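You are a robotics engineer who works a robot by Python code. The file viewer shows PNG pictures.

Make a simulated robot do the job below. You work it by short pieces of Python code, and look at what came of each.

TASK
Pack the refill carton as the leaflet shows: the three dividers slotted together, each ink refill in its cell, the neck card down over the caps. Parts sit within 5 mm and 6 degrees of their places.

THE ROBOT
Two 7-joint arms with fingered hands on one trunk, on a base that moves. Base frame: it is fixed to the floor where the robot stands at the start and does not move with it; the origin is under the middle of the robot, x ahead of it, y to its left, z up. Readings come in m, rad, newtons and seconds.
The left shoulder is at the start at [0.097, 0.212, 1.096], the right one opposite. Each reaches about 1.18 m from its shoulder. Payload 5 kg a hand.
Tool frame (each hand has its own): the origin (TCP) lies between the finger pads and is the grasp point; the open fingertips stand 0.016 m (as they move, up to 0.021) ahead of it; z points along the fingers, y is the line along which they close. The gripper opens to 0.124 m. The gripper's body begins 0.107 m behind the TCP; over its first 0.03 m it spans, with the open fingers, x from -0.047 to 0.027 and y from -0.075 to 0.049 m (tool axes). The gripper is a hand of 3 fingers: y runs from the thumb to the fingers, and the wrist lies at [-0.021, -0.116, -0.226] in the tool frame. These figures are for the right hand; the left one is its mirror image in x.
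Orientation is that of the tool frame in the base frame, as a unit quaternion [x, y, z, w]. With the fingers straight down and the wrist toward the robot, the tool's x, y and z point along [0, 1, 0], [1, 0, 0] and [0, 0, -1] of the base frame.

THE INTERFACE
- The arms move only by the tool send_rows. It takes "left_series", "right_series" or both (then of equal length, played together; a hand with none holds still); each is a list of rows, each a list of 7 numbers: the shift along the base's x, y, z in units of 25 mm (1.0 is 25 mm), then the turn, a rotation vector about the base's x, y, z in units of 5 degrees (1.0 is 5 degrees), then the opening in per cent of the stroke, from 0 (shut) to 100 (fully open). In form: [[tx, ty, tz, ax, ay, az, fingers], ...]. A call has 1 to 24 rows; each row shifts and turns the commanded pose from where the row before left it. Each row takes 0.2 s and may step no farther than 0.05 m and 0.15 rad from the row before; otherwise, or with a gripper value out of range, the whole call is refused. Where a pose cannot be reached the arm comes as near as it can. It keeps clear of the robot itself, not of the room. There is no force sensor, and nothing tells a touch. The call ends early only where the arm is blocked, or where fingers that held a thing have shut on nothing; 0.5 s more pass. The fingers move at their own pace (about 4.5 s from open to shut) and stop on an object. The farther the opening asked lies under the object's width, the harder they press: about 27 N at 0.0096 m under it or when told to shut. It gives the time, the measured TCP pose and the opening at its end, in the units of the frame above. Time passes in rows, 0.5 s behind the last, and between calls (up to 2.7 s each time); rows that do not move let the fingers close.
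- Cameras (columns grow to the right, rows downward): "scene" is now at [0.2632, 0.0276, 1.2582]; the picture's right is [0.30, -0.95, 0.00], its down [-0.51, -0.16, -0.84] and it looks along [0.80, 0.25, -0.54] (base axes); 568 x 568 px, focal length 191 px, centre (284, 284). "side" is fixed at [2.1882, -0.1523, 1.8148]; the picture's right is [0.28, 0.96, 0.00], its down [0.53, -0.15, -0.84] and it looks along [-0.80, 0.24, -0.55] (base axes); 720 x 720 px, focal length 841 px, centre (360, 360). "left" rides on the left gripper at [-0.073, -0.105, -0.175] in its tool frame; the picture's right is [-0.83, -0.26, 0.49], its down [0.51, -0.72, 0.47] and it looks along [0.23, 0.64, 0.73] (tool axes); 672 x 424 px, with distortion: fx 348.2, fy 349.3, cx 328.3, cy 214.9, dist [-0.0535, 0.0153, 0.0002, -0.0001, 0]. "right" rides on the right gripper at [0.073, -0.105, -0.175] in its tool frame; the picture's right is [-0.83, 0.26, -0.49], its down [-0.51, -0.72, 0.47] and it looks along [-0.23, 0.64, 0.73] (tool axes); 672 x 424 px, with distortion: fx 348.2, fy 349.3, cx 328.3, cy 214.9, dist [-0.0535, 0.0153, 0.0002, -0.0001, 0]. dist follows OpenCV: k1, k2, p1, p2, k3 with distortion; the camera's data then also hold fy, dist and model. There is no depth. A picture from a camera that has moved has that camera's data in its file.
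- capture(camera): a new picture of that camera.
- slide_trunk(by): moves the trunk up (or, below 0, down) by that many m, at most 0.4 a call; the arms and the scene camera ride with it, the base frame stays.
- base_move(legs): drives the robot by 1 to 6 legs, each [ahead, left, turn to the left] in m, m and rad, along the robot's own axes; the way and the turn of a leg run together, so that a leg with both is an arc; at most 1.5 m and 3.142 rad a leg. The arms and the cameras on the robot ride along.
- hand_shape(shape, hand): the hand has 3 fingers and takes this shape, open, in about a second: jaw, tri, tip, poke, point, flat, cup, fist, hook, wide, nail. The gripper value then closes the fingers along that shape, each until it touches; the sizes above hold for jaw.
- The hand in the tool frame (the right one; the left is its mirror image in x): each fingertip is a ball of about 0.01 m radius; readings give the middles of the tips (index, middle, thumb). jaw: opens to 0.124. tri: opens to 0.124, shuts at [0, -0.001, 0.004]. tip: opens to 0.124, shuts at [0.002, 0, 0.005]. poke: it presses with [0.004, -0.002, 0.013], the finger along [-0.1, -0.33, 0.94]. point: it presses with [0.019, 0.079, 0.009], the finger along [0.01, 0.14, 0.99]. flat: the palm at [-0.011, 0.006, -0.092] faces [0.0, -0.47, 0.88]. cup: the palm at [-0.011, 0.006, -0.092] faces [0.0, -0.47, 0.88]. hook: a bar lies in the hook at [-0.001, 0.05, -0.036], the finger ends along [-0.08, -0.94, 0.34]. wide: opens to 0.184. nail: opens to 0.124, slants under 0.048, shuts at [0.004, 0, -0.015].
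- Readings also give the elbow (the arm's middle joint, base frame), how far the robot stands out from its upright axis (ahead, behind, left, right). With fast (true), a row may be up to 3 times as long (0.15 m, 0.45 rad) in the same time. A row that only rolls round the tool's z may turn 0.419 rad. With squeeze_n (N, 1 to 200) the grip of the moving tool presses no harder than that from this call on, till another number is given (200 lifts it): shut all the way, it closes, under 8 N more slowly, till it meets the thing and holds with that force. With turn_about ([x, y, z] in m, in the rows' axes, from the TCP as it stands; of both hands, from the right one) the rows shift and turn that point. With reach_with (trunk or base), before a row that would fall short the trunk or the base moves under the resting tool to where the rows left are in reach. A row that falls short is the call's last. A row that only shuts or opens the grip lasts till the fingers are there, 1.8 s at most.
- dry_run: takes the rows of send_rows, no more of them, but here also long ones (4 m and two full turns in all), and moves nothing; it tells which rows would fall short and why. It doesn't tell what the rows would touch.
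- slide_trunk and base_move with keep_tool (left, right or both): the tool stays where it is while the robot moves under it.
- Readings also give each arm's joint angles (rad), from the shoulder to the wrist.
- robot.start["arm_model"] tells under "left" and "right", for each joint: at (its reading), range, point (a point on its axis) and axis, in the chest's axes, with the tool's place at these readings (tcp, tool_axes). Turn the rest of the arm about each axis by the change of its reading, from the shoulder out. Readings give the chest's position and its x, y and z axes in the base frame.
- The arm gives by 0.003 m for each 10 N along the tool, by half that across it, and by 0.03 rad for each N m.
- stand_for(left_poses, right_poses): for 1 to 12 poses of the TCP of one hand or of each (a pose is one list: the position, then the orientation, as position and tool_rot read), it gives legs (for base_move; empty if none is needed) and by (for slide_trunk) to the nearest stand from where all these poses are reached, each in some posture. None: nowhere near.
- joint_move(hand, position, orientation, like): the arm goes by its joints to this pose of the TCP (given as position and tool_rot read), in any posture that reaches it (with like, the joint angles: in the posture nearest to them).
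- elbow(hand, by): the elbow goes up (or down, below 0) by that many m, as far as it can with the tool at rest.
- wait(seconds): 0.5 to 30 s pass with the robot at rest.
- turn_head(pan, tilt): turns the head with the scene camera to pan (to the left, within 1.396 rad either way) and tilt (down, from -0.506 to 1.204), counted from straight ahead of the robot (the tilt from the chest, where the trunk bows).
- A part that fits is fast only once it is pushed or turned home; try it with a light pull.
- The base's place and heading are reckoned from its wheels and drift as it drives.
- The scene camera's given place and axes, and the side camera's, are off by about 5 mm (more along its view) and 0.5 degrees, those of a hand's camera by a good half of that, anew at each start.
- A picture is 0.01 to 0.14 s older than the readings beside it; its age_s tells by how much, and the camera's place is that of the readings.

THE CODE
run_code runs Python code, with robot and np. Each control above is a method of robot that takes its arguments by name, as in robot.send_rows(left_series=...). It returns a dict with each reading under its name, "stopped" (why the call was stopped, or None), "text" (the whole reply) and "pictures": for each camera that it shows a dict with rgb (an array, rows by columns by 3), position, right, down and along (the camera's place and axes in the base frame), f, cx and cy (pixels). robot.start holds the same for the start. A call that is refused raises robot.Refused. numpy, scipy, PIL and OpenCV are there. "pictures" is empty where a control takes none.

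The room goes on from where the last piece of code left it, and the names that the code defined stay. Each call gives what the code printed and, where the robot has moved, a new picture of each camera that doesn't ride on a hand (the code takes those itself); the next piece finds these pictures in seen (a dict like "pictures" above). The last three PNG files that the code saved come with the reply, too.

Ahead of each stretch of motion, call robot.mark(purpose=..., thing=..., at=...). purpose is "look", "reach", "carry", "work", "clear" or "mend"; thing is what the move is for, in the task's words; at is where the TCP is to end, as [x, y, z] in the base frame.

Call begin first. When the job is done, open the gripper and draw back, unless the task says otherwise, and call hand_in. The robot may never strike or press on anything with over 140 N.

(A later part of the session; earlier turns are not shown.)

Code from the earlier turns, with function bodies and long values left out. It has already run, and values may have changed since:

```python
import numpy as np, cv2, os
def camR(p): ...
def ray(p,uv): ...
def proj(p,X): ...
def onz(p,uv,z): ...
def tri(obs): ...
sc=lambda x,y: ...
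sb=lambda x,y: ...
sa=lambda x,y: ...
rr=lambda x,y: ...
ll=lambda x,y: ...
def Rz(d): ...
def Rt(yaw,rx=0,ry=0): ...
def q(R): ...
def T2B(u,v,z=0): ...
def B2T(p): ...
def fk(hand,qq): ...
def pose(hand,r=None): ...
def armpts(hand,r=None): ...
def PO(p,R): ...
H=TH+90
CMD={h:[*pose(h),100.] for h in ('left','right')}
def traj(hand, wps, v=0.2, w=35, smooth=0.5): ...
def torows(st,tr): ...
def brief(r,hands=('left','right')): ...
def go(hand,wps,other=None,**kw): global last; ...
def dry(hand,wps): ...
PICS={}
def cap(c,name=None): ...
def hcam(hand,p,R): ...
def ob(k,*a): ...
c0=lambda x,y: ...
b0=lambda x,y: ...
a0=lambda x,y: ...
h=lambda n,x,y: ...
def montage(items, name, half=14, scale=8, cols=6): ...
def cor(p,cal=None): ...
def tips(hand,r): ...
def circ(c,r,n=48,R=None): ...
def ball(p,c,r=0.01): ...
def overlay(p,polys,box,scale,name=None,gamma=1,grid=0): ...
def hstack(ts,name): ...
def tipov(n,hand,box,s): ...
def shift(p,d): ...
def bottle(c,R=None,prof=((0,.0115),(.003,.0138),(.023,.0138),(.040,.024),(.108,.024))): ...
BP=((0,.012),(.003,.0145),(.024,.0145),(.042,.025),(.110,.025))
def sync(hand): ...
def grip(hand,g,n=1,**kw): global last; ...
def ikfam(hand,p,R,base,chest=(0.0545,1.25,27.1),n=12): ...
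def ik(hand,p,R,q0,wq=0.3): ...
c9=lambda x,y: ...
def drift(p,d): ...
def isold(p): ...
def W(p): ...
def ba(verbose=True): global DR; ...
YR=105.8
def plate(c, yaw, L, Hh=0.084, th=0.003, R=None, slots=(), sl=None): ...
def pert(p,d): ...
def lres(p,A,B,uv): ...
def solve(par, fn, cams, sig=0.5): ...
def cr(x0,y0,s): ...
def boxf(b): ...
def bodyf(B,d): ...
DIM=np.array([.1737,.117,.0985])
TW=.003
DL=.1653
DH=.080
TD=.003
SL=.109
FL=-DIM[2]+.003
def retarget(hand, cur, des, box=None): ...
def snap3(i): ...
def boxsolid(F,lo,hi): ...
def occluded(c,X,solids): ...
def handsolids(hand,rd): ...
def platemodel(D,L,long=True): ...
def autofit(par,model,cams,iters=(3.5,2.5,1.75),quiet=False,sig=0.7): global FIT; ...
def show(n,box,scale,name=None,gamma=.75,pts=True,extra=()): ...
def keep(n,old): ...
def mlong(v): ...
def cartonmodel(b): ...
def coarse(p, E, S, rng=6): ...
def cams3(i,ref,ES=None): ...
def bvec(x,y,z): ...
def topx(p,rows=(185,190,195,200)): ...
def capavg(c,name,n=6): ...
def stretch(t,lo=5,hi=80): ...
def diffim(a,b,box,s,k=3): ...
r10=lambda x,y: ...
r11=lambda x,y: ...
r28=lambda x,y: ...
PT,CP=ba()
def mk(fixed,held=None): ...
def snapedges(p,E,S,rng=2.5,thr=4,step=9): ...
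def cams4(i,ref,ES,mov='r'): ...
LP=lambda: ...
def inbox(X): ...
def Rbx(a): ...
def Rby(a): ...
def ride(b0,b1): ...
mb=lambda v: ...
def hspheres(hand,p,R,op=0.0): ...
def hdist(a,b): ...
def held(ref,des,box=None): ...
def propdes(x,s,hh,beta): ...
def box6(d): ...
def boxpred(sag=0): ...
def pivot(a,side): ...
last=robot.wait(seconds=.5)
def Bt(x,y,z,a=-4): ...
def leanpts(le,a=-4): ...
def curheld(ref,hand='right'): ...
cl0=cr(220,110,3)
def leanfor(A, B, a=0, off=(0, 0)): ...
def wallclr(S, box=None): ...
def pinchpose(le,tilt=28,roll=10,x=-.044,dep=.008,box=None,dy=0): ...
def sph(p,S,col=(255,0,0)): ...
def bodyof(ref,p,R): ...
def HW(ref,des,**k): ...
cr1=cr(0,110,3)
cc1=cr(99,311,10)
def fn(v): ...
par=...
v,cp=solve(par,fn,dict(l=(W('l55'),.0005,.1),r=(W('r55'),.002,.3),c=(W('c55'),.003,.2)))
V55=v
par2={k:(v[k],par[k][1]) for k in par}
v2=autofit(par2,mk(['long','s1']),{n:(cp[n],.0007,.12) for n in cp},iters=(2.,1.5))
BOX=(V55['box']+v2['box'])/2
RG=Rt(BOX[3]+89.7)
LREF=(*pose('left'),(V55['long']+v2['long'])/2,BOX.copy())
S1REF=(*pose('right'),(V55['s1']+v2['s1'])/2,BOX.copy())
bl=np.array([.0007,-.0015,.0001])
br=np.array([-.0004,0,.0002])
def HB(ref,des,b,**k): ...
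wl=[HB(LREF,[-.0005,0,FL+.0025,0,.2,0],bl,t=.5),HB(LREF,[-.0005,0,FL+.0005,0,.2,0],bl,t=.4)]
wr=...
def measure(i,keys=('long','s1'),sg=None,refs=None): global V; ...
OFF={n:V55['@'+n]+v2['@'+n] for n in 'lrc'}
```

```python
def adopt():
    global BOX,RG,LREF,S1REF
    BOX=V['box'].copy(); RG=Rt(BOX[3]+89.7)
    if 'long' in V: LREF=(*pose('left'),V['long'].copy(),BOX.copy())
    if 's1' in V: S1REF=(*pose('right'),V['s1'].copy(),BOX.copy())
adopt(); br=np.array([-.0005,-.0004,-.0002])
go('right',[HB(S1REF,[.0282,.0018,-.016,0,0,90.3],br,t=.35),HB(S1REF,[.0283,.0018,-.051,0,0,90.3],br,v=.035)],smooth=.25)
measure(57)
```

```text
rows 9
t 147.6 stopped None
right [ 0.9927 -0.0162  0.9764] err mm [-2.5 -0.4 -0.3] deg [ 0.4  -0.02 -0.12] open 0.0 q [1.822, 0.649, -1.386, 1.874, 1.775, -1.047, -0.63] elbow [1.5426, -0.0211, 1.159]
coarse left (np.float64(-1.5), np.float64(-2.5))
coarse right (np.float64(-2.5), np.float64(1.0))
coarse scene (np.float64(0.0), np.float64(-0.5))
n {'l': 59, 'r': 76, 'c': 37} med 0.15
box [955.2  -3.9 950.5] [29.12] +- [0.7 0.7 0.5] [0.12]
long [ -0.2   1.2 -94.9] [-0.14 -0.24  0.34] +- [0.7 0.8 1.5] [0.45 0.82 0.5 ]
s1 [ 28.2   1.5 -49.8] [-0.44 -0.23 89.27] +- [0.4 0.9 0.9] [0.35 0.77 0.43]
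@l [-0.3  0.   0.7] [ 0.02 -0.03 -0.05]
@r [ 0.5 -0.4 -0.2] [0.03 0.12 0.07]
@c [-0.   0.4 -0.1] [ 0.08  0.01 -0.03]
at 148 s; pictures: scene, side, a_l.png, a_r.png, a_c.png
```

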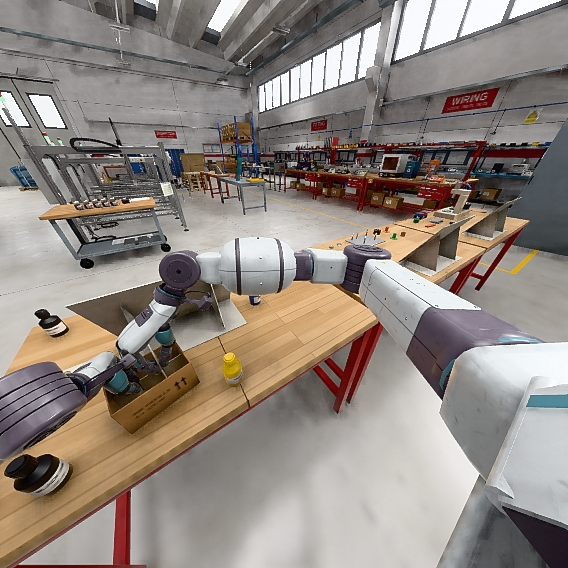

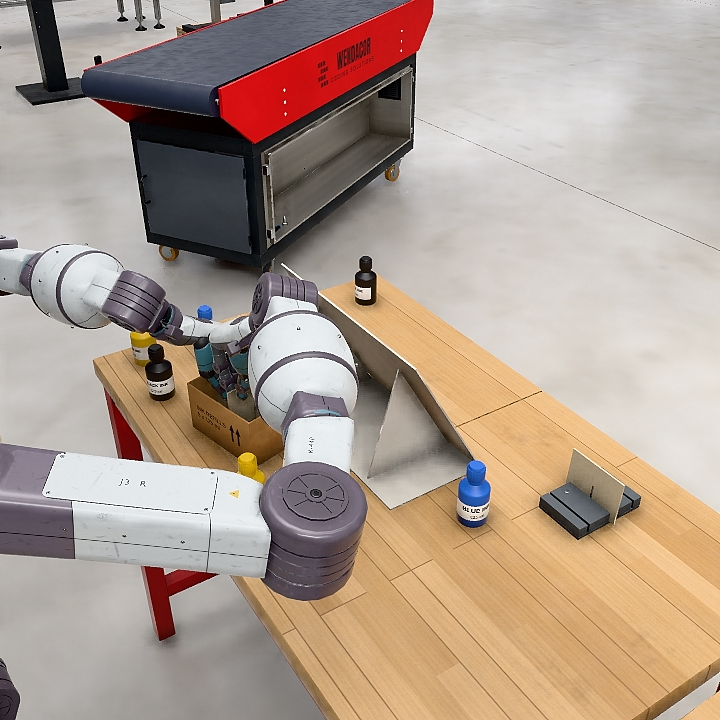

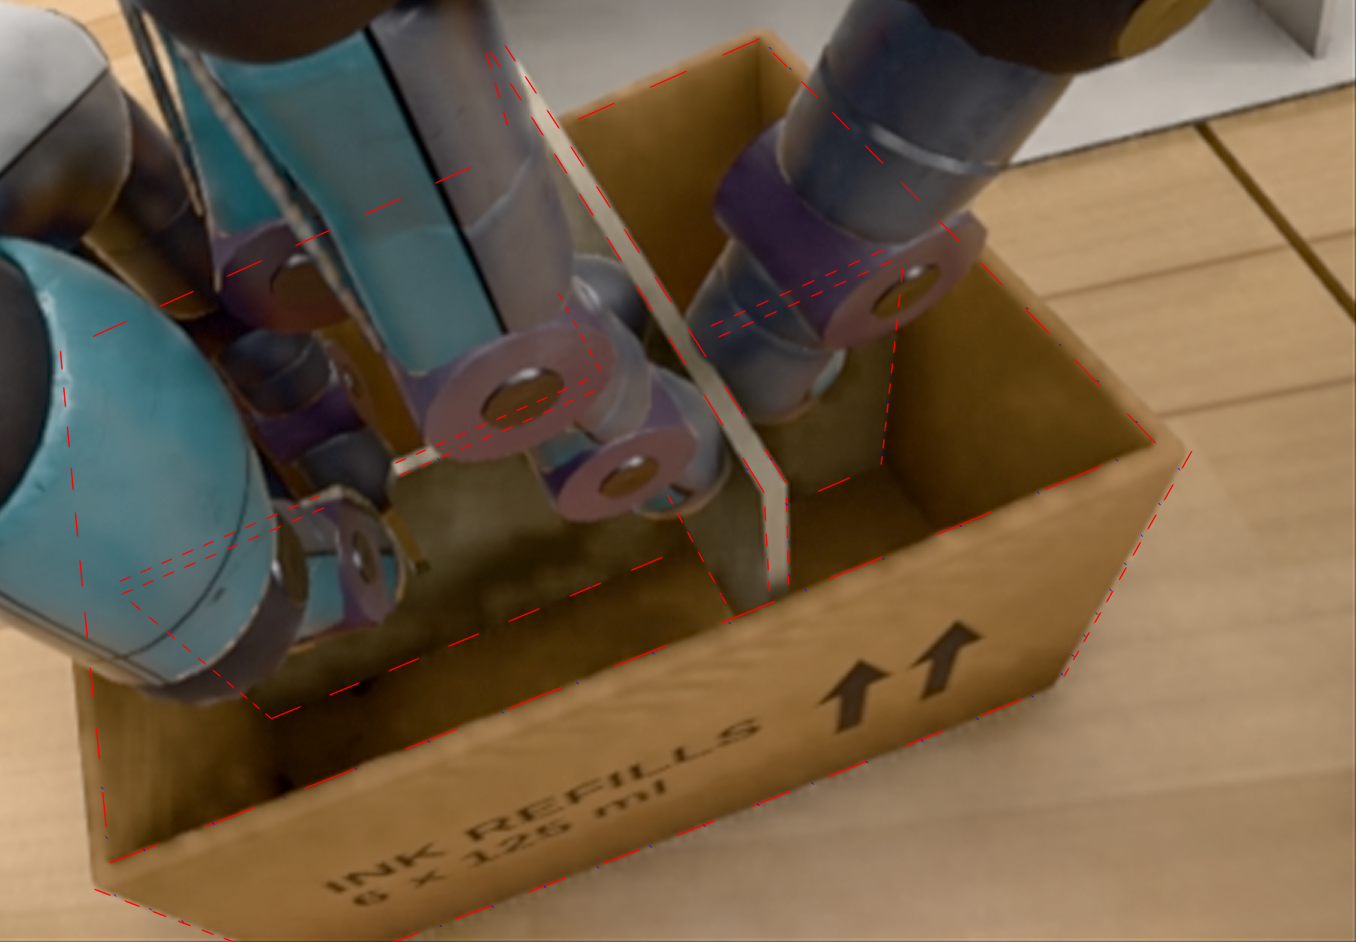

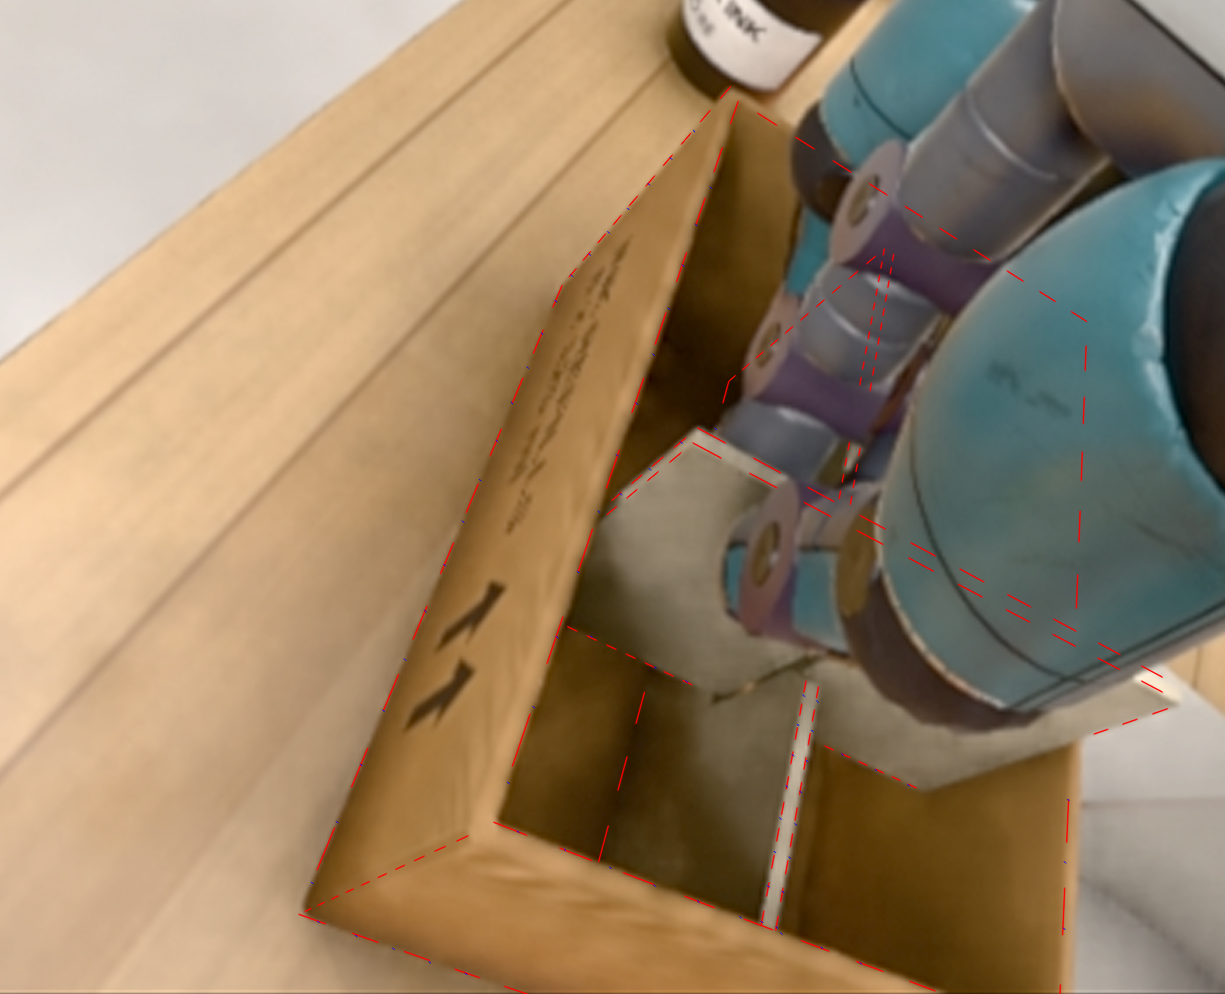

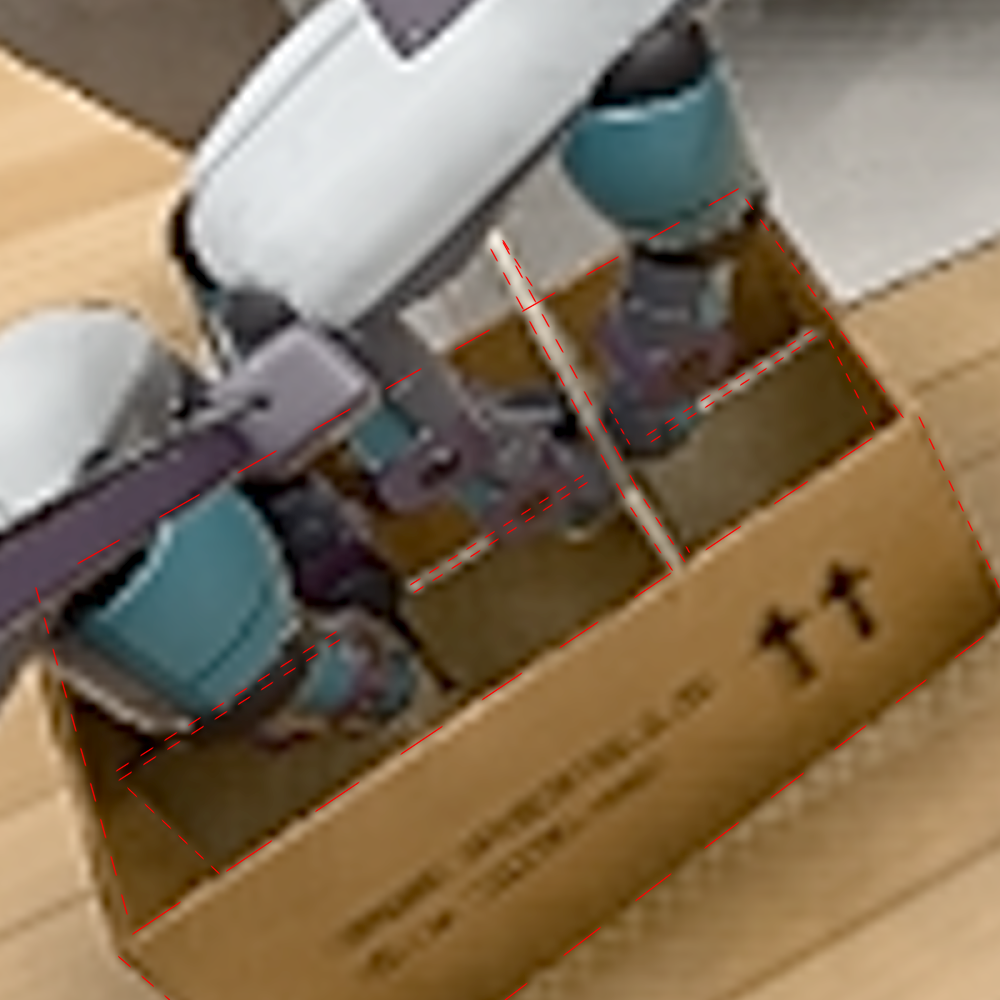

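```python
adopt()
go('right',[dict(p=CMD['right'][0]+[.0003,0,-.014],v=.02),dict(p=CMD['right'][0]+[.0003,0,-.0458],v=.035)],smooth=.25)
measure(58)
```

```text
rows 10
t 150.1 stopped None
right [ 0.9944 -0.0168  0.9323] err mm [-1.1 -1.   1.4] deg [ 0.4  -0.02 -0.12] open 0.0 q [1.766, 0.653, -1.415, 1.861, 1.737, -1.004, -0.668] elbow [1.5453, -0.0274, 1.1341]
coarse left (np.float64(-2.0), np.float64(-2.5))
coarse right (np.float64(-4.0), np.float64(3.0))
coarse scene (np.float64(0.0), np.float64(0.0))
n {'l': 43, 'r': 62, 'c': 30} med 0.16
box [954.5  -3.9 950.2] [29.18] +- [0.7 0.7 0.5] [0.12]
long [ -0.1   1.  -95. ] [ 0.27 -0.03  0.21] +- [1.4 1.  1.8] [1.15 1.26 1.04]
s1 [ 29.8   0.2 -93.7] [-0.13 -0.16 89.57] +- [1.5 2.  1.9] [1.08 1.49 1.03]
@l [-0.6 -0.1  1.4] [ 0.06 -0.    0.02]
@r [ 0.8  0.1 -0.7] [ 0.    0.17 -0.01]
@c [-0.1  0.  -0.3] [0.   0.02 0.01]
at 150 s; pictures: scene, side, a_l.png, a_r.png, a_c.png
```

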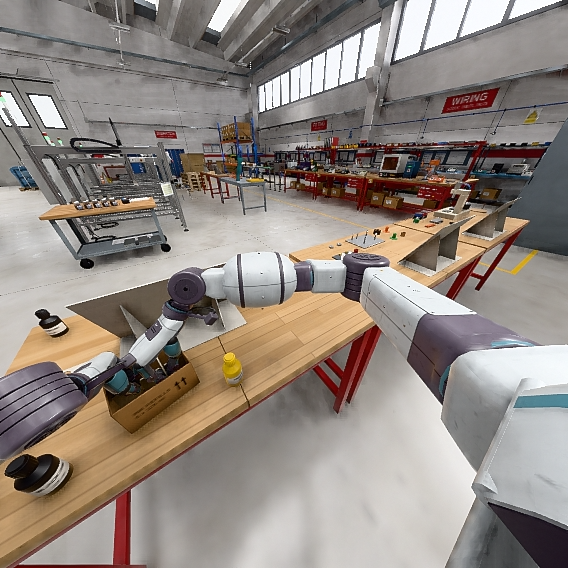

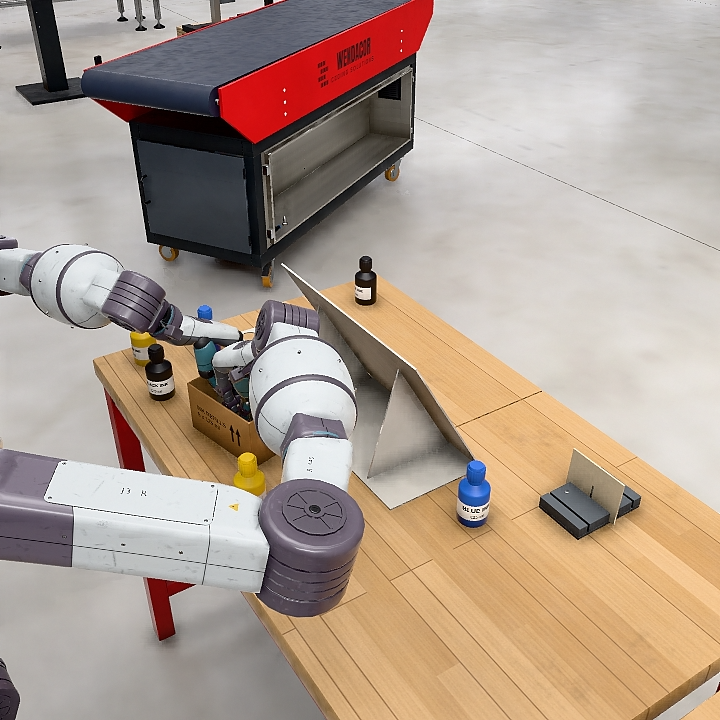

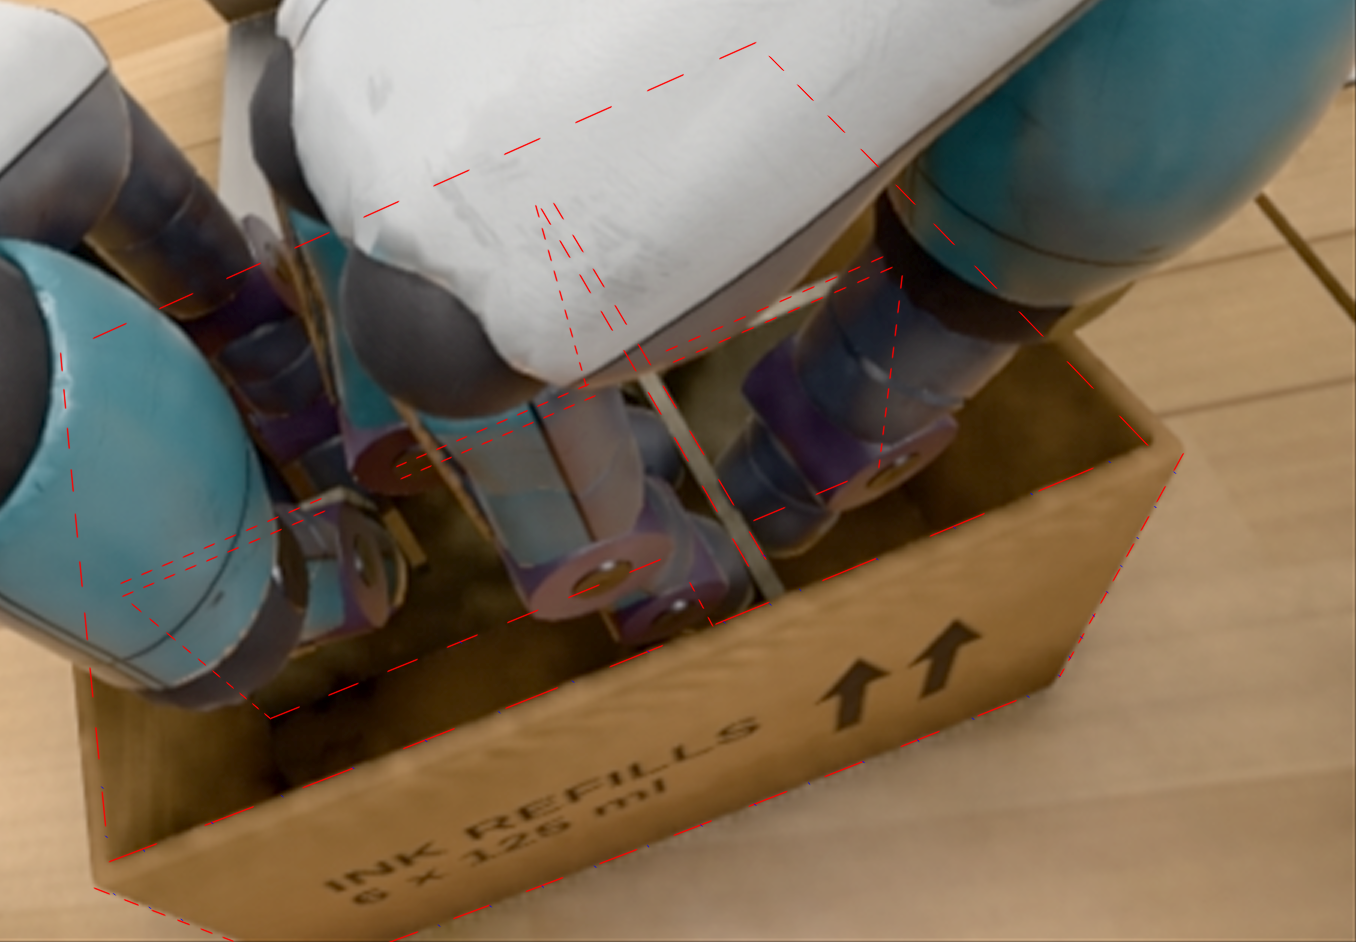

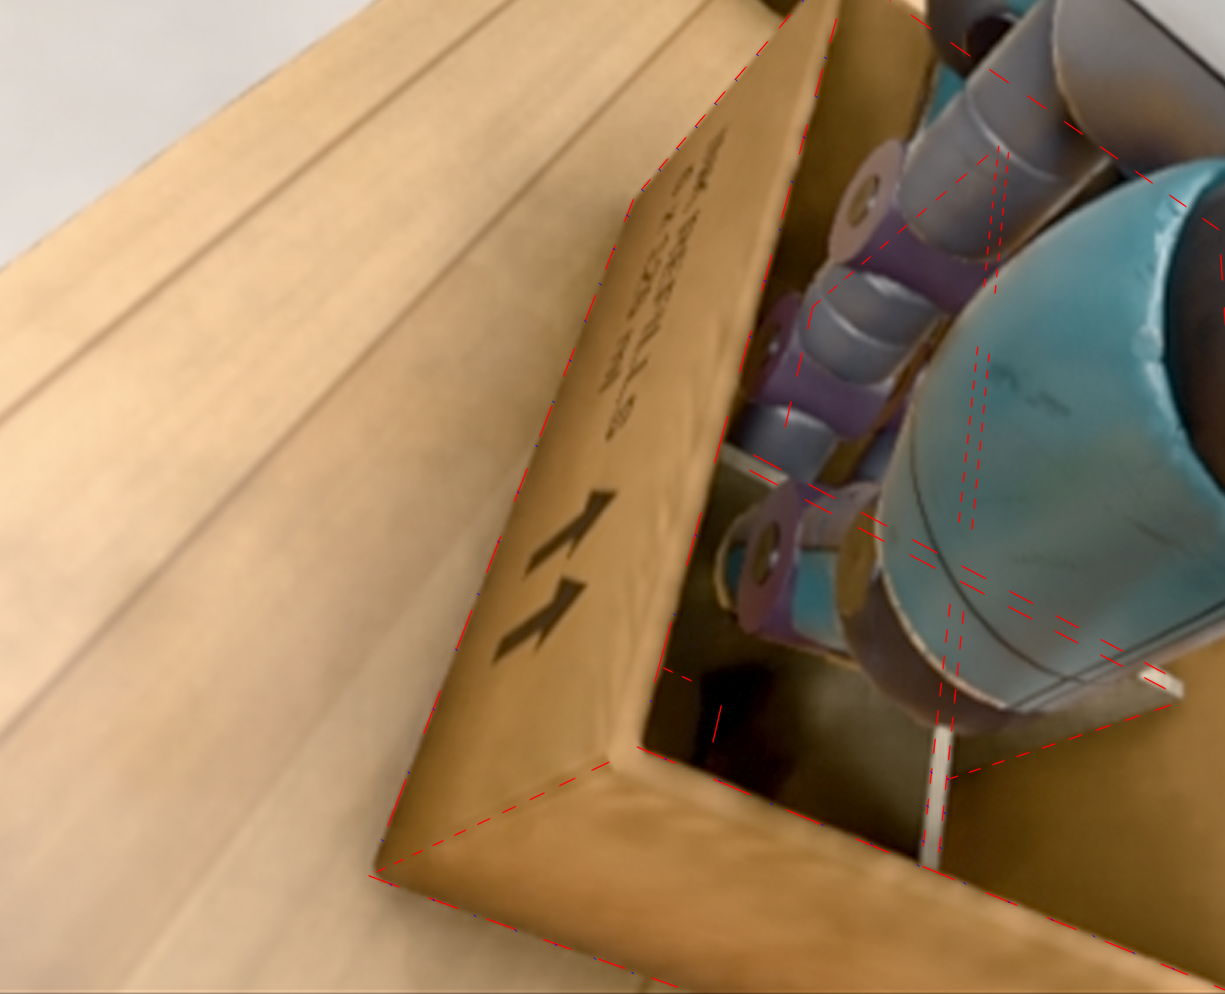

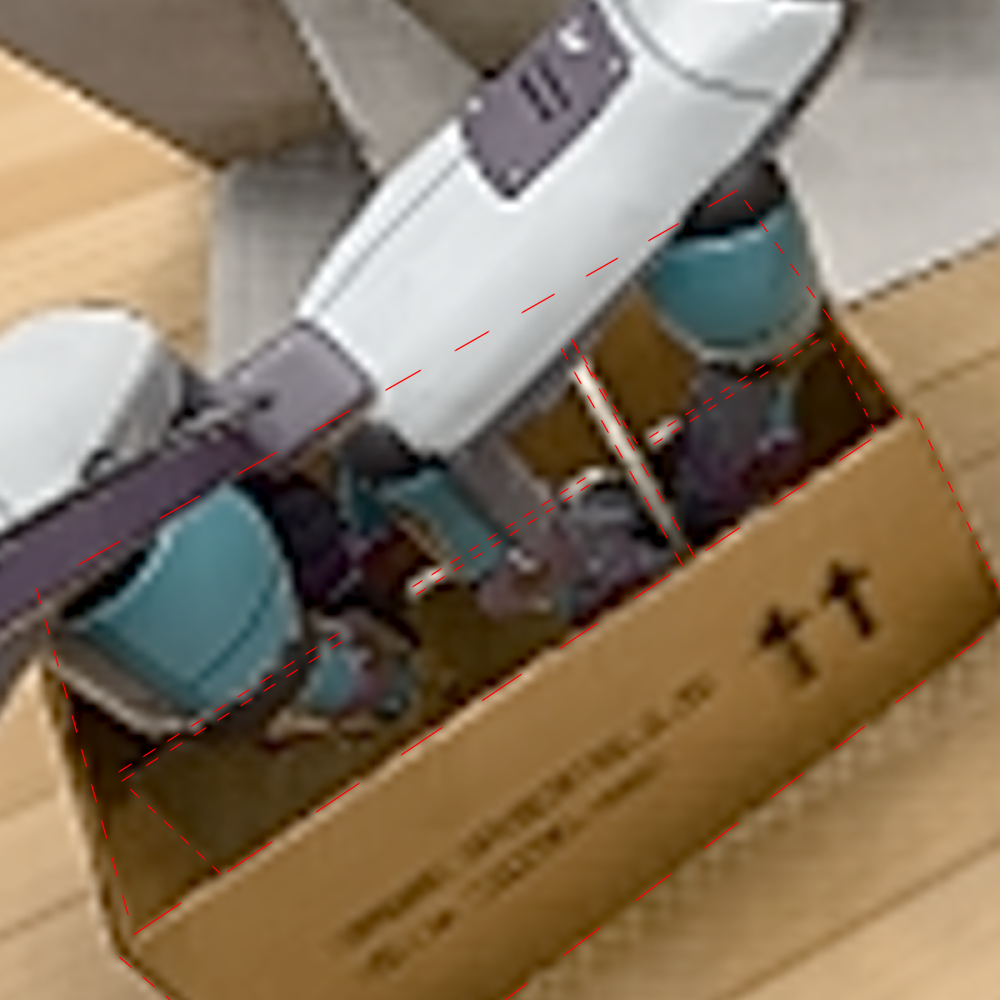

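```python
adopt()
BT=dict(yel2=(0.650,-0.159),yel1=(1.159,-0.033),blue1=(0.665,-0.029),blue2=(1.284,0.304),black1=(0.786,-0.139),black2=(0.543,0.354))
for k,c in BT.items(): print(k,B2T(np.r_[c,.961]).round(3))
print('box',B2T(BOX[:3]),'card',B2T(np.array([.670,.106,.855])))
AC=PT['A0b']+Rz(15.7)@[SL/2,0,0]; print(AC,B2T(AC))
pA=np.r_[(AC+Rt(YR)@[.031,0,0])[:2],.9325]
print(ik('right',pA,Rt(YR),last['right_joint angles']),ik('right',pA+[0,0,.1],Rt(YR),last['right_joint angles']))
for k in('yel2','black1','blue1','black2'):
    for yaw in(-15,15,45,75,105,120,135):
        print(k,yaw,ik('left',np.r_[BT[k],.957],Rt(yaw),last['left_joint angles']))
for c in((-1,1),(1,1),(0,1),(-1,-1),(0,-1)):
    for yaw in(-15,30,75,120):
        print(c,yaw,ik('left',BOX[:3]+bvec(c[0]*.057,c[1]*.0285,.012),Rt(yaw),last['left_joint angles']))
```

```text
yel2 [0.075 0.098 0.961]
yel1 [0.599 0.077 0.961]
blue1 [0.126 0.219 0.961]
blue2 [0.813 0.366 0.961]
black1 [0.211 0.079 0.961]
black2 [0.116 0.62  0.961]
box [0.411  0.1619 0.9502] card [0.1684 0.3468 0.855 ]
[1.3188 0.5031 0.9383] [0.9023 0.5471 0.9383]
(array([ 1.88,  0.62, -1.41,  0.85,  1.25, -0.91,  0.3 ]), np.float64(0.0), array([ 0.96, -0.01,  1.18]), array([0.89, 0.43, 1.16])) (array([ 2.  ,  0.63, -1.41,  0.88,  1.29, -1.02,  0.29]), np.float64(0.0), array([ 0.96, -0.01,  1.23]), array([0.89, 0.43, 1.26]))
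yel2 -15 (array([ 1.63,  1.25, -1.18,  1.7 ,  2.09, -1.66, -1.66]), np.float64(0.0), array([-0.16, -0.24,  1.18]), array([-0.01,  0.18,  1.18]))
yel2 15 (array([ 1.59,  1.38, -1.18,  1.8 ,  2.09, -1.32, -1.28]), np.float64(0.0), array([-0.18, -0.3 ,  1.2 ]), array([-0.04,  0.12,  1.18]))
yel2 45 (array([ 1.55,  1.51, -1.18,  1.95,  1.94, -0.99, -0.78]), np.float64(0.0), array([-0.19, -0.35,  1.22]), array([-0.04,  0.06,  1.18]))
yel2 75 (array([ 1.51,  1.59, -1.18,  2.12,  1.52, -0.8 , -0.02]), np.float64(0.0), array([-0.19, -0.39,  1.24]), array([-0.  ,  0.01,  1.18]))
yel2 105 (array([ 1.5 ,  1.58, -1.18,  2.25,  1.02, -0.97,  0.82]), np.float64(0.0), array([-0.19, -0.38,  1.24]), array([ 0.05, -0.02,  1.18]))
yel2 120 (array([ 1.51,  1.54, -1.18,  2.29,  0.88, -1.16,  1.14]), np.float64(0.0), array([-0.19, -0.36,  1.23]), array([ 0.08, -0.02,  1.18]))
yel2 135 (array([ 1.52,  1.47, -1.18,  2.31,  0.81, -1.38,  1.41]), np.float64(0.0), array([-0.19, -0.34,  1.21]), array([ 0.11, -0.01,  1.18]))
black1 -15 (array([ 1.63,  1.14, -1.18,  1.9 ,  2.05, -1.52, -1.4 ]), np.float64(0.0), array([-0.14, -0.2 ,  1.16]), array([0.12, 0.16, 1.18]))
black1 15 (array([ 1.59,  1.28, -1.18,  2.02,  1.96, -1.19, -0.98]), np.float64(0.0), array([-0.16, -0.26,  1.18]), array([0.1 , 0.1 , 1.18]))
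black1 45 (array([ 1.56,  1.39, -1.18,  2.17,  1.68, -0.94, -0.38]), np.float64(0.0), array([-0.18, -0.3 ,  1.2 ]), array([0.1 , 0.04, 1.18]))
black1 75 (array([ 1.53,  1.42, -1.18,  2.32,  1.19, -0.93,  0.42]), np.float64(0.0), array([-0.18, -0.32,  1.2 ]), array([ 0.13, -0.01,  1.18]))
black1 105 (array([ 1.53,  1.35, -1.18,  2.42,  0.85, -1.25,  1.11]), np.float64(0.0), array([-0.18, -0.29,  1.19]), array([ 0.19, -0.04,  1.18]))
black1 120 (array([ 1.53,  1.28, -1.18,  2.44,  0.77, -1.48,  1.38]), np.float64(0.0), array([-0.16, -0.26,  1.17]), array([ 0.22, -0.04,  1.18]))
black1 135 (array([ 1.54,  1.19, -1.18,  2.44,  0.74, -1.71,  1.62]), np.float64(0.0), array([-0.15, -0.23,  1.15]), array([ 0.25, -0.03,  1.18]))
blue1 -15 (array([ 1.71,  0.96, -1.18,  1.39,  2.01, -1.74, -1.66]), np.float64(0.0), array([-0.09, -0.13,  1.16]), array([0.04, 0.3 , 1.18]))
blue1 15 (array([ 1.68,  1.1 , -1.18,  1.53,  2.01, -1.39, -1.24]), np.float64(0.0), array([-0.13, -0.18,  1.16]), array([0.01, 0.24, 1.18]))
blue1 45 (array([ 1.64,  1.22, -1.18,  1.72,  1.83, -1.08, -0.7 ]), np.float64(0.0), array([-0.15, -0.23,  1.18]), array([0.01, 0.18, 1.18]))
blue1 75 (array([ 1.61,  1.29, -1.18,  1.89,  1.42, -0.94,  0.05]), np.float64(0.0), array([-0.17, -0.26,  1.18]), array([0.05, 0.13, 1.18]))
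blue1 105 (array([ 1.59,  1.27, -1.18,  2.02,  0.99, -1.11,  0.8 ]), np.float64(0.0), array([-0.16, -0.25,  1.18]), array([0.1 , 0.1 , 1.18]))
blue1 120 (array([ 1.6 ,  1.23, -1.18,  2.05,  0.86, -1.29,  1.1 ]), np.float64(0.0), array([-0.15, -0.24,  1.17]), array([0.13, 0.1 , 1.18]))
blue1 135 (array([ 1.6 ,  1.17, -1.18,  2.06,  0.79, -1.49,  1.35]), np.float64(0.0), array([-0.14, -0.21,  1.16]), array([0.16, 0.11, 1.18]))
black2 -15 (array([ 2.05,  0.29, -2.14,  0.16,  2.61, -1.59, -2.28]), np.float64(36.56), array([0.18, 0.05, 1.22]), array([0.07, 0.48, 1.21]))
black2 15 (array([ 1.99,  0.34, -1.52,  0.16,  2.15, -1.41, -1.81]), np.float64(28.17), array([0.16, 0.05, 1.22]), array([0.04, 0.48, 1.19]))
black2 45 (array([ 1.96,  0.34, -1.35,  0.16,  1.99, -1.19, -1.37]), np.float64(18.66), array([0.16, 0.05, 1.21]), array([0.04, 0.47, 1.18]))
black2 75 (array([ 1.96,  0.32, -1.33,  0.16,  1.82, -0.98, -0.86]), np.float64(9.67), array([0.17, 0.05, 1.21]), array([0.05, 0.48, 1.18]))
black2 105 (array([ 1.95,  0.27, -1.15,  0.16,  1.28, -0.88, -0.19]), np.float64(3.19), array([0.19, 0.06, 1.21]), array([0.1 , 0.49, 1.18]))
black2 120 (array([ 1.95,  0.24, -1.18,  0.16,  1.08, -0.89,  0.18]), np.float64(1.78), array([0.2 , 0.06, 1.21]), array([0.12, 0.49, 1.18]))
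black2 135 (array([ 1.95,  0.21, -1.18,  0.16,  0.87, -0.95,  0.54]), np.float64(1.98), array([0.22, 0.06, 1.21]), array([0.15, 0.5 , 1.18]))
(-1, 1) -15 (array([ 1.69,  0.79, -1.18,  1.67,  1.95, -1.54, -1.26]), np.float64(0.0), array([-0.03, -0.07,  1.13]), array([0.26, 0.25, 1.19]))
(-1, 1) 30 (array([ 1.65,  0.96, -1.18,  1.92,  1.66, -1.12, -0.48]), np.float64(0.0), array([-0.09, -0.13,  1.14]), array([0.23, 0.17, 1.19]))
(-1, 1) 75 (array([ 1.61,  1.  , -1.18,  2.14,  1.04, -1.16,  0.59]), np.float64(0.0), array([-0.1 , -0.15,  1.13]), array([0.27, 0.09, 1.19]))
(-1, 1) 120 (array([ 1.59,  0.84, -1.18,  2.2 ,  0.7 , -1.71,  1.4 ]), np.float64(0.0), array([-0.05, -0.1 ,  1.1 ]), array([0.36, 0.06, 1.19]))
(1, 1) -15 (array([ 1.7 ,  0.58, -1.18,  1.57,  1.88, -1.51, -1.17]), np.float64(0.0), array([ 0.05, -0.01,  1.11]), array([0.37, 0.28, 1.19]))
(1, 1) 30 (array([ 1.66,  0.73, -1.18,  1.84,  1.53, -1.15, -0.33]), np.float64(0.0), array([-0.01, -0.06,  1.11]), array([0.34, 0.2 , 1.19]))
(1, 1) 75 (array([ 1.62,  0.74, -1.18,  2.05,  0.93, -1.29,  0.69]), np.float64(0.0), array([-0.01, -0.07,  1.1 ]), array([0.38, 0.11, 1.19]))
(1, 1) 120 (array([ 1.59,  0.57, -1.18,  2.07,  0.62, -1.83,  1.43]), np.float64(0.0), array([ 0.06, -0.03,  1.07]), array([0.47, 0.08, 1.19]))
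(0, 1) -15 (array([ 1.69,  0.69, -1.18,  1.63,  1.92, -1.52, -1.21]), np.float64(0.0), array([ 0.01, -0.04,  1.12]), array([0.32, 0.27, 1.19]))
(0, 1) 30 (array([ 1.65,  0.85, -1.18,  1.89,  1.59, -1.13, -0.4 ]), np.float64(0.0), array([-0.05, -0.09,  1.12]), array([0.29, 0.18, 1.19]))
(0, 1) 75 (array([ 1.61,  0.87, -1.18,  2.1 ,  0.98, -1.23,  0.65]), np.float64(0.0), array([-0.06, -0.1 ,  1.11]), array([0.33, 0.1 , 1.19]))
(0, 1) 120 (array([ 1.59,  0.7 , -1.18,  2.14,  0.67, -1.78,  1.42]), np.float64(0.0), array([ 0.  , -0.06,  1.08]), array([0.41, 0.07, 1.19]))
(-1, -1) -15 (array([ 1.66,  0.85, -1.18,  1.84,  1.95, -1.48, -1.17]), np.float64(0.0), array([-0.05, -0.09,  1.13]), array([0.27, 0.2 , 1.19]))
(-1, -1) 30 (array([ 1.62,  1.02, -1.18,  2.07,  1.62, -1.09, -0.37]), np.float64(0.0), array([-0.11, -0.15,  1.14]), array([0.24, 0.11, 1.19]))
(-1, -1) 75 (array([ 1.58,  1.03, -1.18,  2.28,  0.99, -1.2 ,  0.69]), np.float64(0.0), array([-0.11, -0.16,  1.13]), array([0.28, 0.03, 1.19]))
(-1, -1) 120 (array([ 1.56,  0.84, -1.18,  2.33,  0.69, -1.8 ,  1.49]), np.float64(0.0), array([-0.05, -0.1 ,  1.09]), array([0.37, 0.  , 1.19]))
(0, -1) -15 (array([ 1.67,  0.74, -1.18,  1.8 ,  1.91, -1.47, -1.11]), np.float64(0.0), array([-0.01, -0.06,  1.11]), array([0.33, 0.21, 1.19]))
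(0, -1) 30 (array([ 1.63,  0.89, -1.18,  2.04,  1.54, -1.11, -0.28]), np.float64(0.0), array([-0.07, -0.11,  1.12]), array([0.3 , 0.13, 1.19]))
(0, -1) 75 (array([ 1.59,  0.89, -1.18,  2.24,  0.93, -1.28,  0.75]), np.float64(0.0), array([-0.07, -0.11,  1.11]), array([0.34, 0.05, 1.19]))
(0, -1) 120 (array([ 1.56,  0.69, -1.18,  2.27,  0.65, -1.88,  1.5 ]), np.float64(0.0), array([ 0.  , -0.06,  1.07]), array([0.42, 0.02, 1.19]))
at 150 s; pictures: none, as the robot has not moved
```

```python
def capgrasp(hand,c,yaw,z=.957):
    R=Rt(yaw); return np.r_[(np.r_[c[0],c[1],0]-R@[.0033 if hand=='left' else -.0033,.0013,0])[:2],z],R
pr0=CMD['right'][0].copy(); pl0=CMD['left'][0].copy(); Rl0=CMD['left'][1]
py,Ry=capgrasp('left',BT['yel2'],40)
wr=[dict(p=pr0+[0,0,.024],v=.06),dict(p=pr0+bvec(.018,0,.055),v=.1),dict(p=pr0+bvec(.09,-.02,.105),R=Rt(200),v=.2),dict(p=T2B(.84,.17,1.06),R=Rt(140),v=.3,w=50),dict(p=pA+Rz(H)@[-.08,0,.10],R=Rt(YR),g=11,v=.3,w=50),dict(p=pA+[0,0,.035],v=.15)]
wl=[dict(t=.6),dict(p=pl0-Rl0[:,2]*.024,v=.06),dict(p=pl0-Rl0[:,2]*.024+[0,0,.035],v=.1),dict(p=pl0+bvec(-.06,0,.10),R=Rt(105),v=.15),dict(p=py+[0,0,.07],R=Ry,g=44,v=.15),dict(p=py+[0,0,.04],v=.08)]
dry('right',wr); dry('left',wl)
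tr=traj('right',wr); tl=traj('left',wl); print(len(tr),len(tl))
for (p,R,g),(p2,R2,g2) in list(zip(tr,tl))[:12]:
    S=hspheres('right',p,R,.012); S2=hspheres('left',p2,R2,.012); print(hdist(S2,S),wallclr(S),wallclr(S2))
for (p,R,g) in tr[6::2]:
    S=hspheres('right',p,R,.012); U=np.array([B2T(s[:3]) for s in S]); print(B2T(p).round(3),(np.linalg.norm(U-np.clip(U,[.31,.267,.85],[.73,.55,1.115]),axis=1)-S[:,3]).min().round(3),ik('right',p,R,last['right_joint angles']))
```

```text
every row is in reach
right fingertips at the last pose, as now bent (base frame): [[1.276, 0.499, 0.962], [1.3, 0.508, 0.962], [1.29, 0.485, 0.964]]
every row is in reach
left fingertips at the last pose, as now bent (base frame): [[0.664, -0.165, 0.993], [0.649, -0.146, 0.993], [0.645, -0.169, 0.994]]
23 24
(np.float64(0.013), 5, 2) [ 4.4 55.  59.6  3.9] [  3.1  -1.1   8.4 103.3]
(np.float64(0.014), 5, 2) [ 4.9 55.9 60.8  7.4] [  3.1  -1.1   8.4 103.3]
(np.float64(0.019), 5, 2) [ 6.2 57.3 66.4 11.3] [  3.1  -1.1   8.4 103.3]
(np.float64(0.027), 5, 2) [10.9 59.5 78.4 17.5] [  3.9  -1.    8.8 103.7]
(np.float64(0.043), 8, 3) [ 24.2  67.5 101.1  22. ] [  6.1  -0.1   8.  104.9]
(np.float64(0.054), 11, 8) [ 42.2  82.4 132.7  41.1] [ 10.4   6.6   9.8 106.6]
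(np.float64(0.074), 11, 8) [ 60.4 100.  172.3  60.3] [ 19.1  18.2  13.2 108.1]
(np.float64(0.111), 11, 8) [ 86.1 124.1 217.   86.1] [ 31.2  30.7  17.8 114.4]
(np.float64(0.165), 11, 8) [121.8 152.  267.6 121.8] [ 43.2  42.9  27.9 128.6]
(np.float64(0.23), 11, 8) [164.8 190.  321.1 164.8] [ 55.3  54.3  42.7 149.5]
(np.float64(0.303), 11, 8) [211.3 236.  371.8 211.3] [ 66.8  66.6  54.6 171.9]
(np.float64(0.386), 11, 8) [259.9 286.8 422.8 259.9] [ 80.4  74.1  62.9 194.2]
[0.533 0.141 1.026] 0.087 (array([ 1.94,  0.81, -1.41,  1.93,  1.87, -1.09, -0.58]), np.float64(0.0), array([ 1.03, -0.06,  1.21]), array([0.65, 0.17, 1.25]))
[0.625 0.148 1.043] 0.079 (array([ 1.97,  1.01, -1.41,  2.01,  1.8 , -1.06, -0.39]), np.float64(0.0), array([ 1.09, -0.13,  1.22]), array([0.74, 0.14, 1.27]))
[0.725 0.158 1.051] 0.058 (array([ 1.98,  1.2 , -1.41,  2.05,  1.69, -1.03, -0.16]), np.float64(0.0), array([ 1.14, -0.2 ,  1.23]), array([0.83, 0.11, 1.28]))
[0.816 0.179 1.057] 0.071 (array([ 1.99,  1.32, -1.41,  2.02,  1.57, -1.02,  0.06]), np.float64(0.0), array([ 1.16, -0.26,  1.24]), array([0.9 , 0.1 , 1.28]))
[0.851 0.271 1.051] 0.086 (array([ 1.98,  1.2 , -1.42,  1.83,  1.41, -1.04,  0.27]), np.float64(0.0), array([ 1.14, -0.21,  1.23]), array([0.91, 0.17, 1.28]))
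[0.863 0.39  1.04 ] 0.102 (array([ 1.97,  0.99, -1.41,  1.52,  1.27, -1.07,  0.43]), np.float64(0.0), array([ 1.09, -0.12,  1.23]), array([0.9 , 0.28, 1.27]))
[0.871 0.481 1.018] 0.081 (array([ 1.96,  0.81, -1.42,  1.21,  1.21, -1.05,  0.46]), np.float64(0.0), array([ 1.03, -0.06,  1.22]), array([0.89, 0.36, 1.24]))
[0.871 0.528 0.983] 0.054 (array([ 1.93,  0.69, -1.41,  0.98,  1.24, -0.98,  0.36]), np.float64(0.0), array([ 0.98, -0.02,  1.2 ]), array([0.89, 0.41, 1.21]))
[0.871 0.547 0.968] 0.045 (array([ 1.92,  0.63, -1.41,  0.87,  1.26, -0.95,  0.3 ]), np.float64(0.0), array([ 0.96, -0.01,  1.2 ]), array([0.89, 0.43, 1.19]))
at 150 s; pictures: scene, side
```

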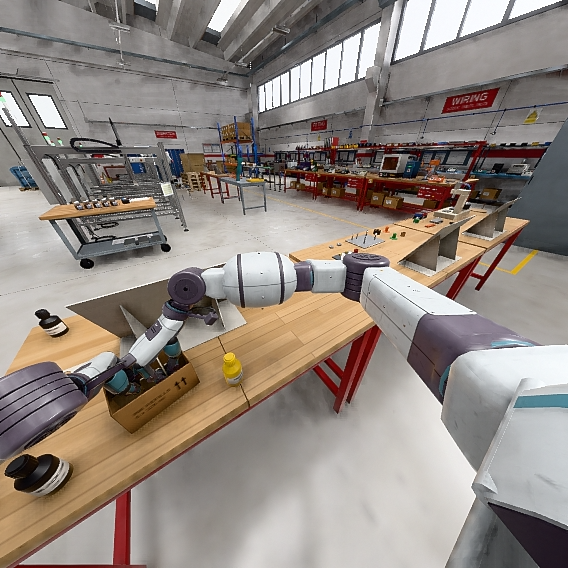

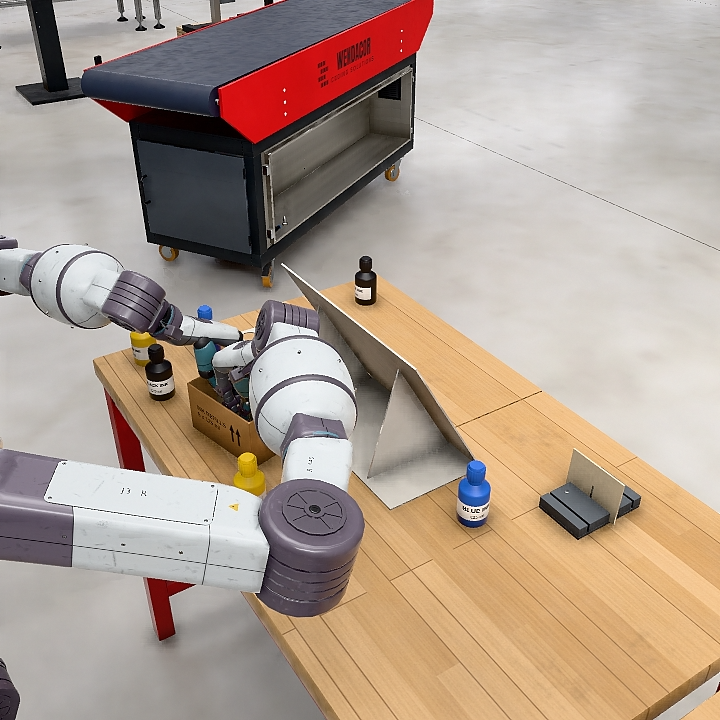

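```python
def grip2(gl,gr,n=1,**kw):
    global last
    last=robot.send_rows(left_series=[[0,0,0,0,0,0,gl]]*n,right_series=[[0,0,0,0,0,0,gr]]*n,**kw); CMD['left'][2]=gl; CMD['right'][2]=gr; brief(last); print(last['left_fingertips'],last['right_fingertips'])
def run(trs,marks=(),**ex):
    # play precomputed rows; marks: (row index, kwargs) starts a new call there
    global last
    n=max(len(t) for t in trs.values())
    for t in trs.values(): t+=[t[-1]]*(n-len(t))
    cuts=sorted(set([0,n]+[i for i,_ in marks])); md=dict(marks)
    for a,b in zip(cuts,cuts[1:]):
        if a in md: robot.mark(**md[a])
        for i in range(a,b,24):
            j=min(b,i+24)
            last=robot.send_rows(**{h+'_series':torows(CMD[h],t[i:j]) for h,t in trs.items()},**ex)
            for h,t in trs.items(): CMD[h]=list(t[j-1])
            if last['stopped']:
                print(last['text'])
                for h in trs: CMD[h][:2]=pose(h)
                return brief(last,list(trs))
    brief(last,list(trs))
robot.mark(purpose='clear',thing='dividers',at=(pr0+[0,0,.055]).tolist())
grip2(7.5,7.5)
if min(last['left_opening'],last['right_opening'])>.005:
    robot.mark(purpose='reach',thing='short divider',at=pA.tolist())
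    go('right',wr,other=wl)
snap3(59)
overlay(PICS['c59'],[],(99,321,199,421),8,'a_c.png',.75)
p=W('r59'); overlay(p,[np.array([PT['A0b'],PT['A0b']+Rz(15.7)@[SL,0,0]])],(100,140,450,424),3,'a_r.png',.75)
p=W('l59'); overlay(p,bottle(np.r_[BT['yel2'],.961],prof=BP),(220,110,672,424),3,'a_l.png',.75)
```

```text
t 151.6 stopped None
left [ 0.9186 -0.0232  0.9261] err mm [-0.6 -0.3 -0.1] deg [ 0.03 -0.24 -0.19] open 0.01 q [1.461, 0.911, -1.178, 2.297, 0.572, -1.503, 1.552] elbow [0.5761, -0.4295, 1.0734]
right [ 0.9957 -0.0163  0.9295] err mm [ 0.2 -0.5 -1.4] deg [ 0.24 -0.06  0.05] open 0.0096 q [1.766, 0.653, -1.417, 1.861, 1.735, -1.004, -0.667] elbow [1.5453, -0.0274, 1.1341]
[[-0.0088, 0.0132, 0.0053], [0.0148, 0.0148, 0.0053], [0.0002, -0.0155, 0.0031]] [[0.0091, 0.0139, 0.0058], [-0.0162, 0.0155, 0.0047], [0.0009, -0.0151, 0.0031]]
Traceback (most recent call last):
  File "code91", line 25, in <module>
    go('right',wr,other=wl)
    ~~^^^^^^^^^^^^^^^^^^^^^
  File "code6", line 38, in go
    last=robot.send_rows(**a,**ex)
Refused: row 9 steps farther than a row can; nothing moved
at 152 s; pictures: scene, side
```

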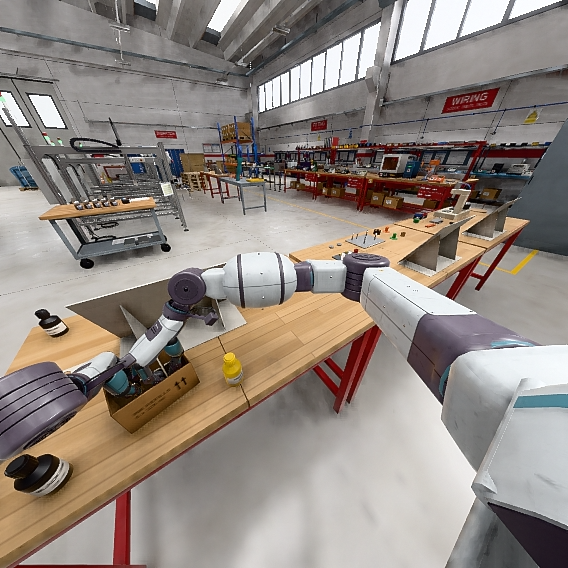

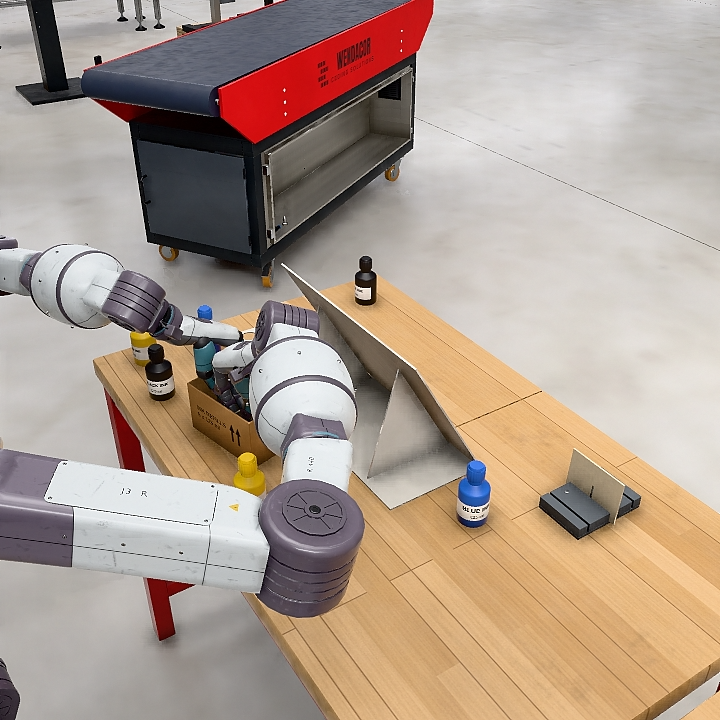

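```python
for w_ in wr:
    if w_.get('v',0)>.24: w_['v']=.24; w_['w']=41
go('right',wr,other=wl)
snap3(59)
overlay(PICS['c59'],[],(99,321,199,421),8,'a_c.png',.75)
p=W('r59'); overlay(p,[np.array([PT['A0b'],PT['A0b']+Rz(15.7)@[SL,0,0]])],(100,140,450,424),3,'a_r.png',.75)
p=W('l59'); overlay(p,bottle(np.r_[BT['yel2'],.961],prof=BP),(220,110,672,424),3,'a_l.png',.75)
```

```text
rows 26
t 158.5 stopped None
right [1.2867 0.4944 0.9654] err mm [-2.3 -0.2 -2.1] deg [-0.1  -0.13 -0.06] open 0.0129 q [1.915, 0.623, -1.391, 0.864, 1.246, -0.958, 0.295] elbow [1.526, -0.0136, 1.1911]
left [ 0.6508 -0.1618  0.9963] err mm [-0.3  0.6 -0.7] deg [-0.   -0.   -0.16] open 0.054 q [1.475, 1.497, -1.009, 1.941, 1.995, -1.114, -0.838] elbow [0.5205, -0.6625, 1.219]
at 159 s; pictures: scene, side, a_c.png, a_r.png, a_l.png
```

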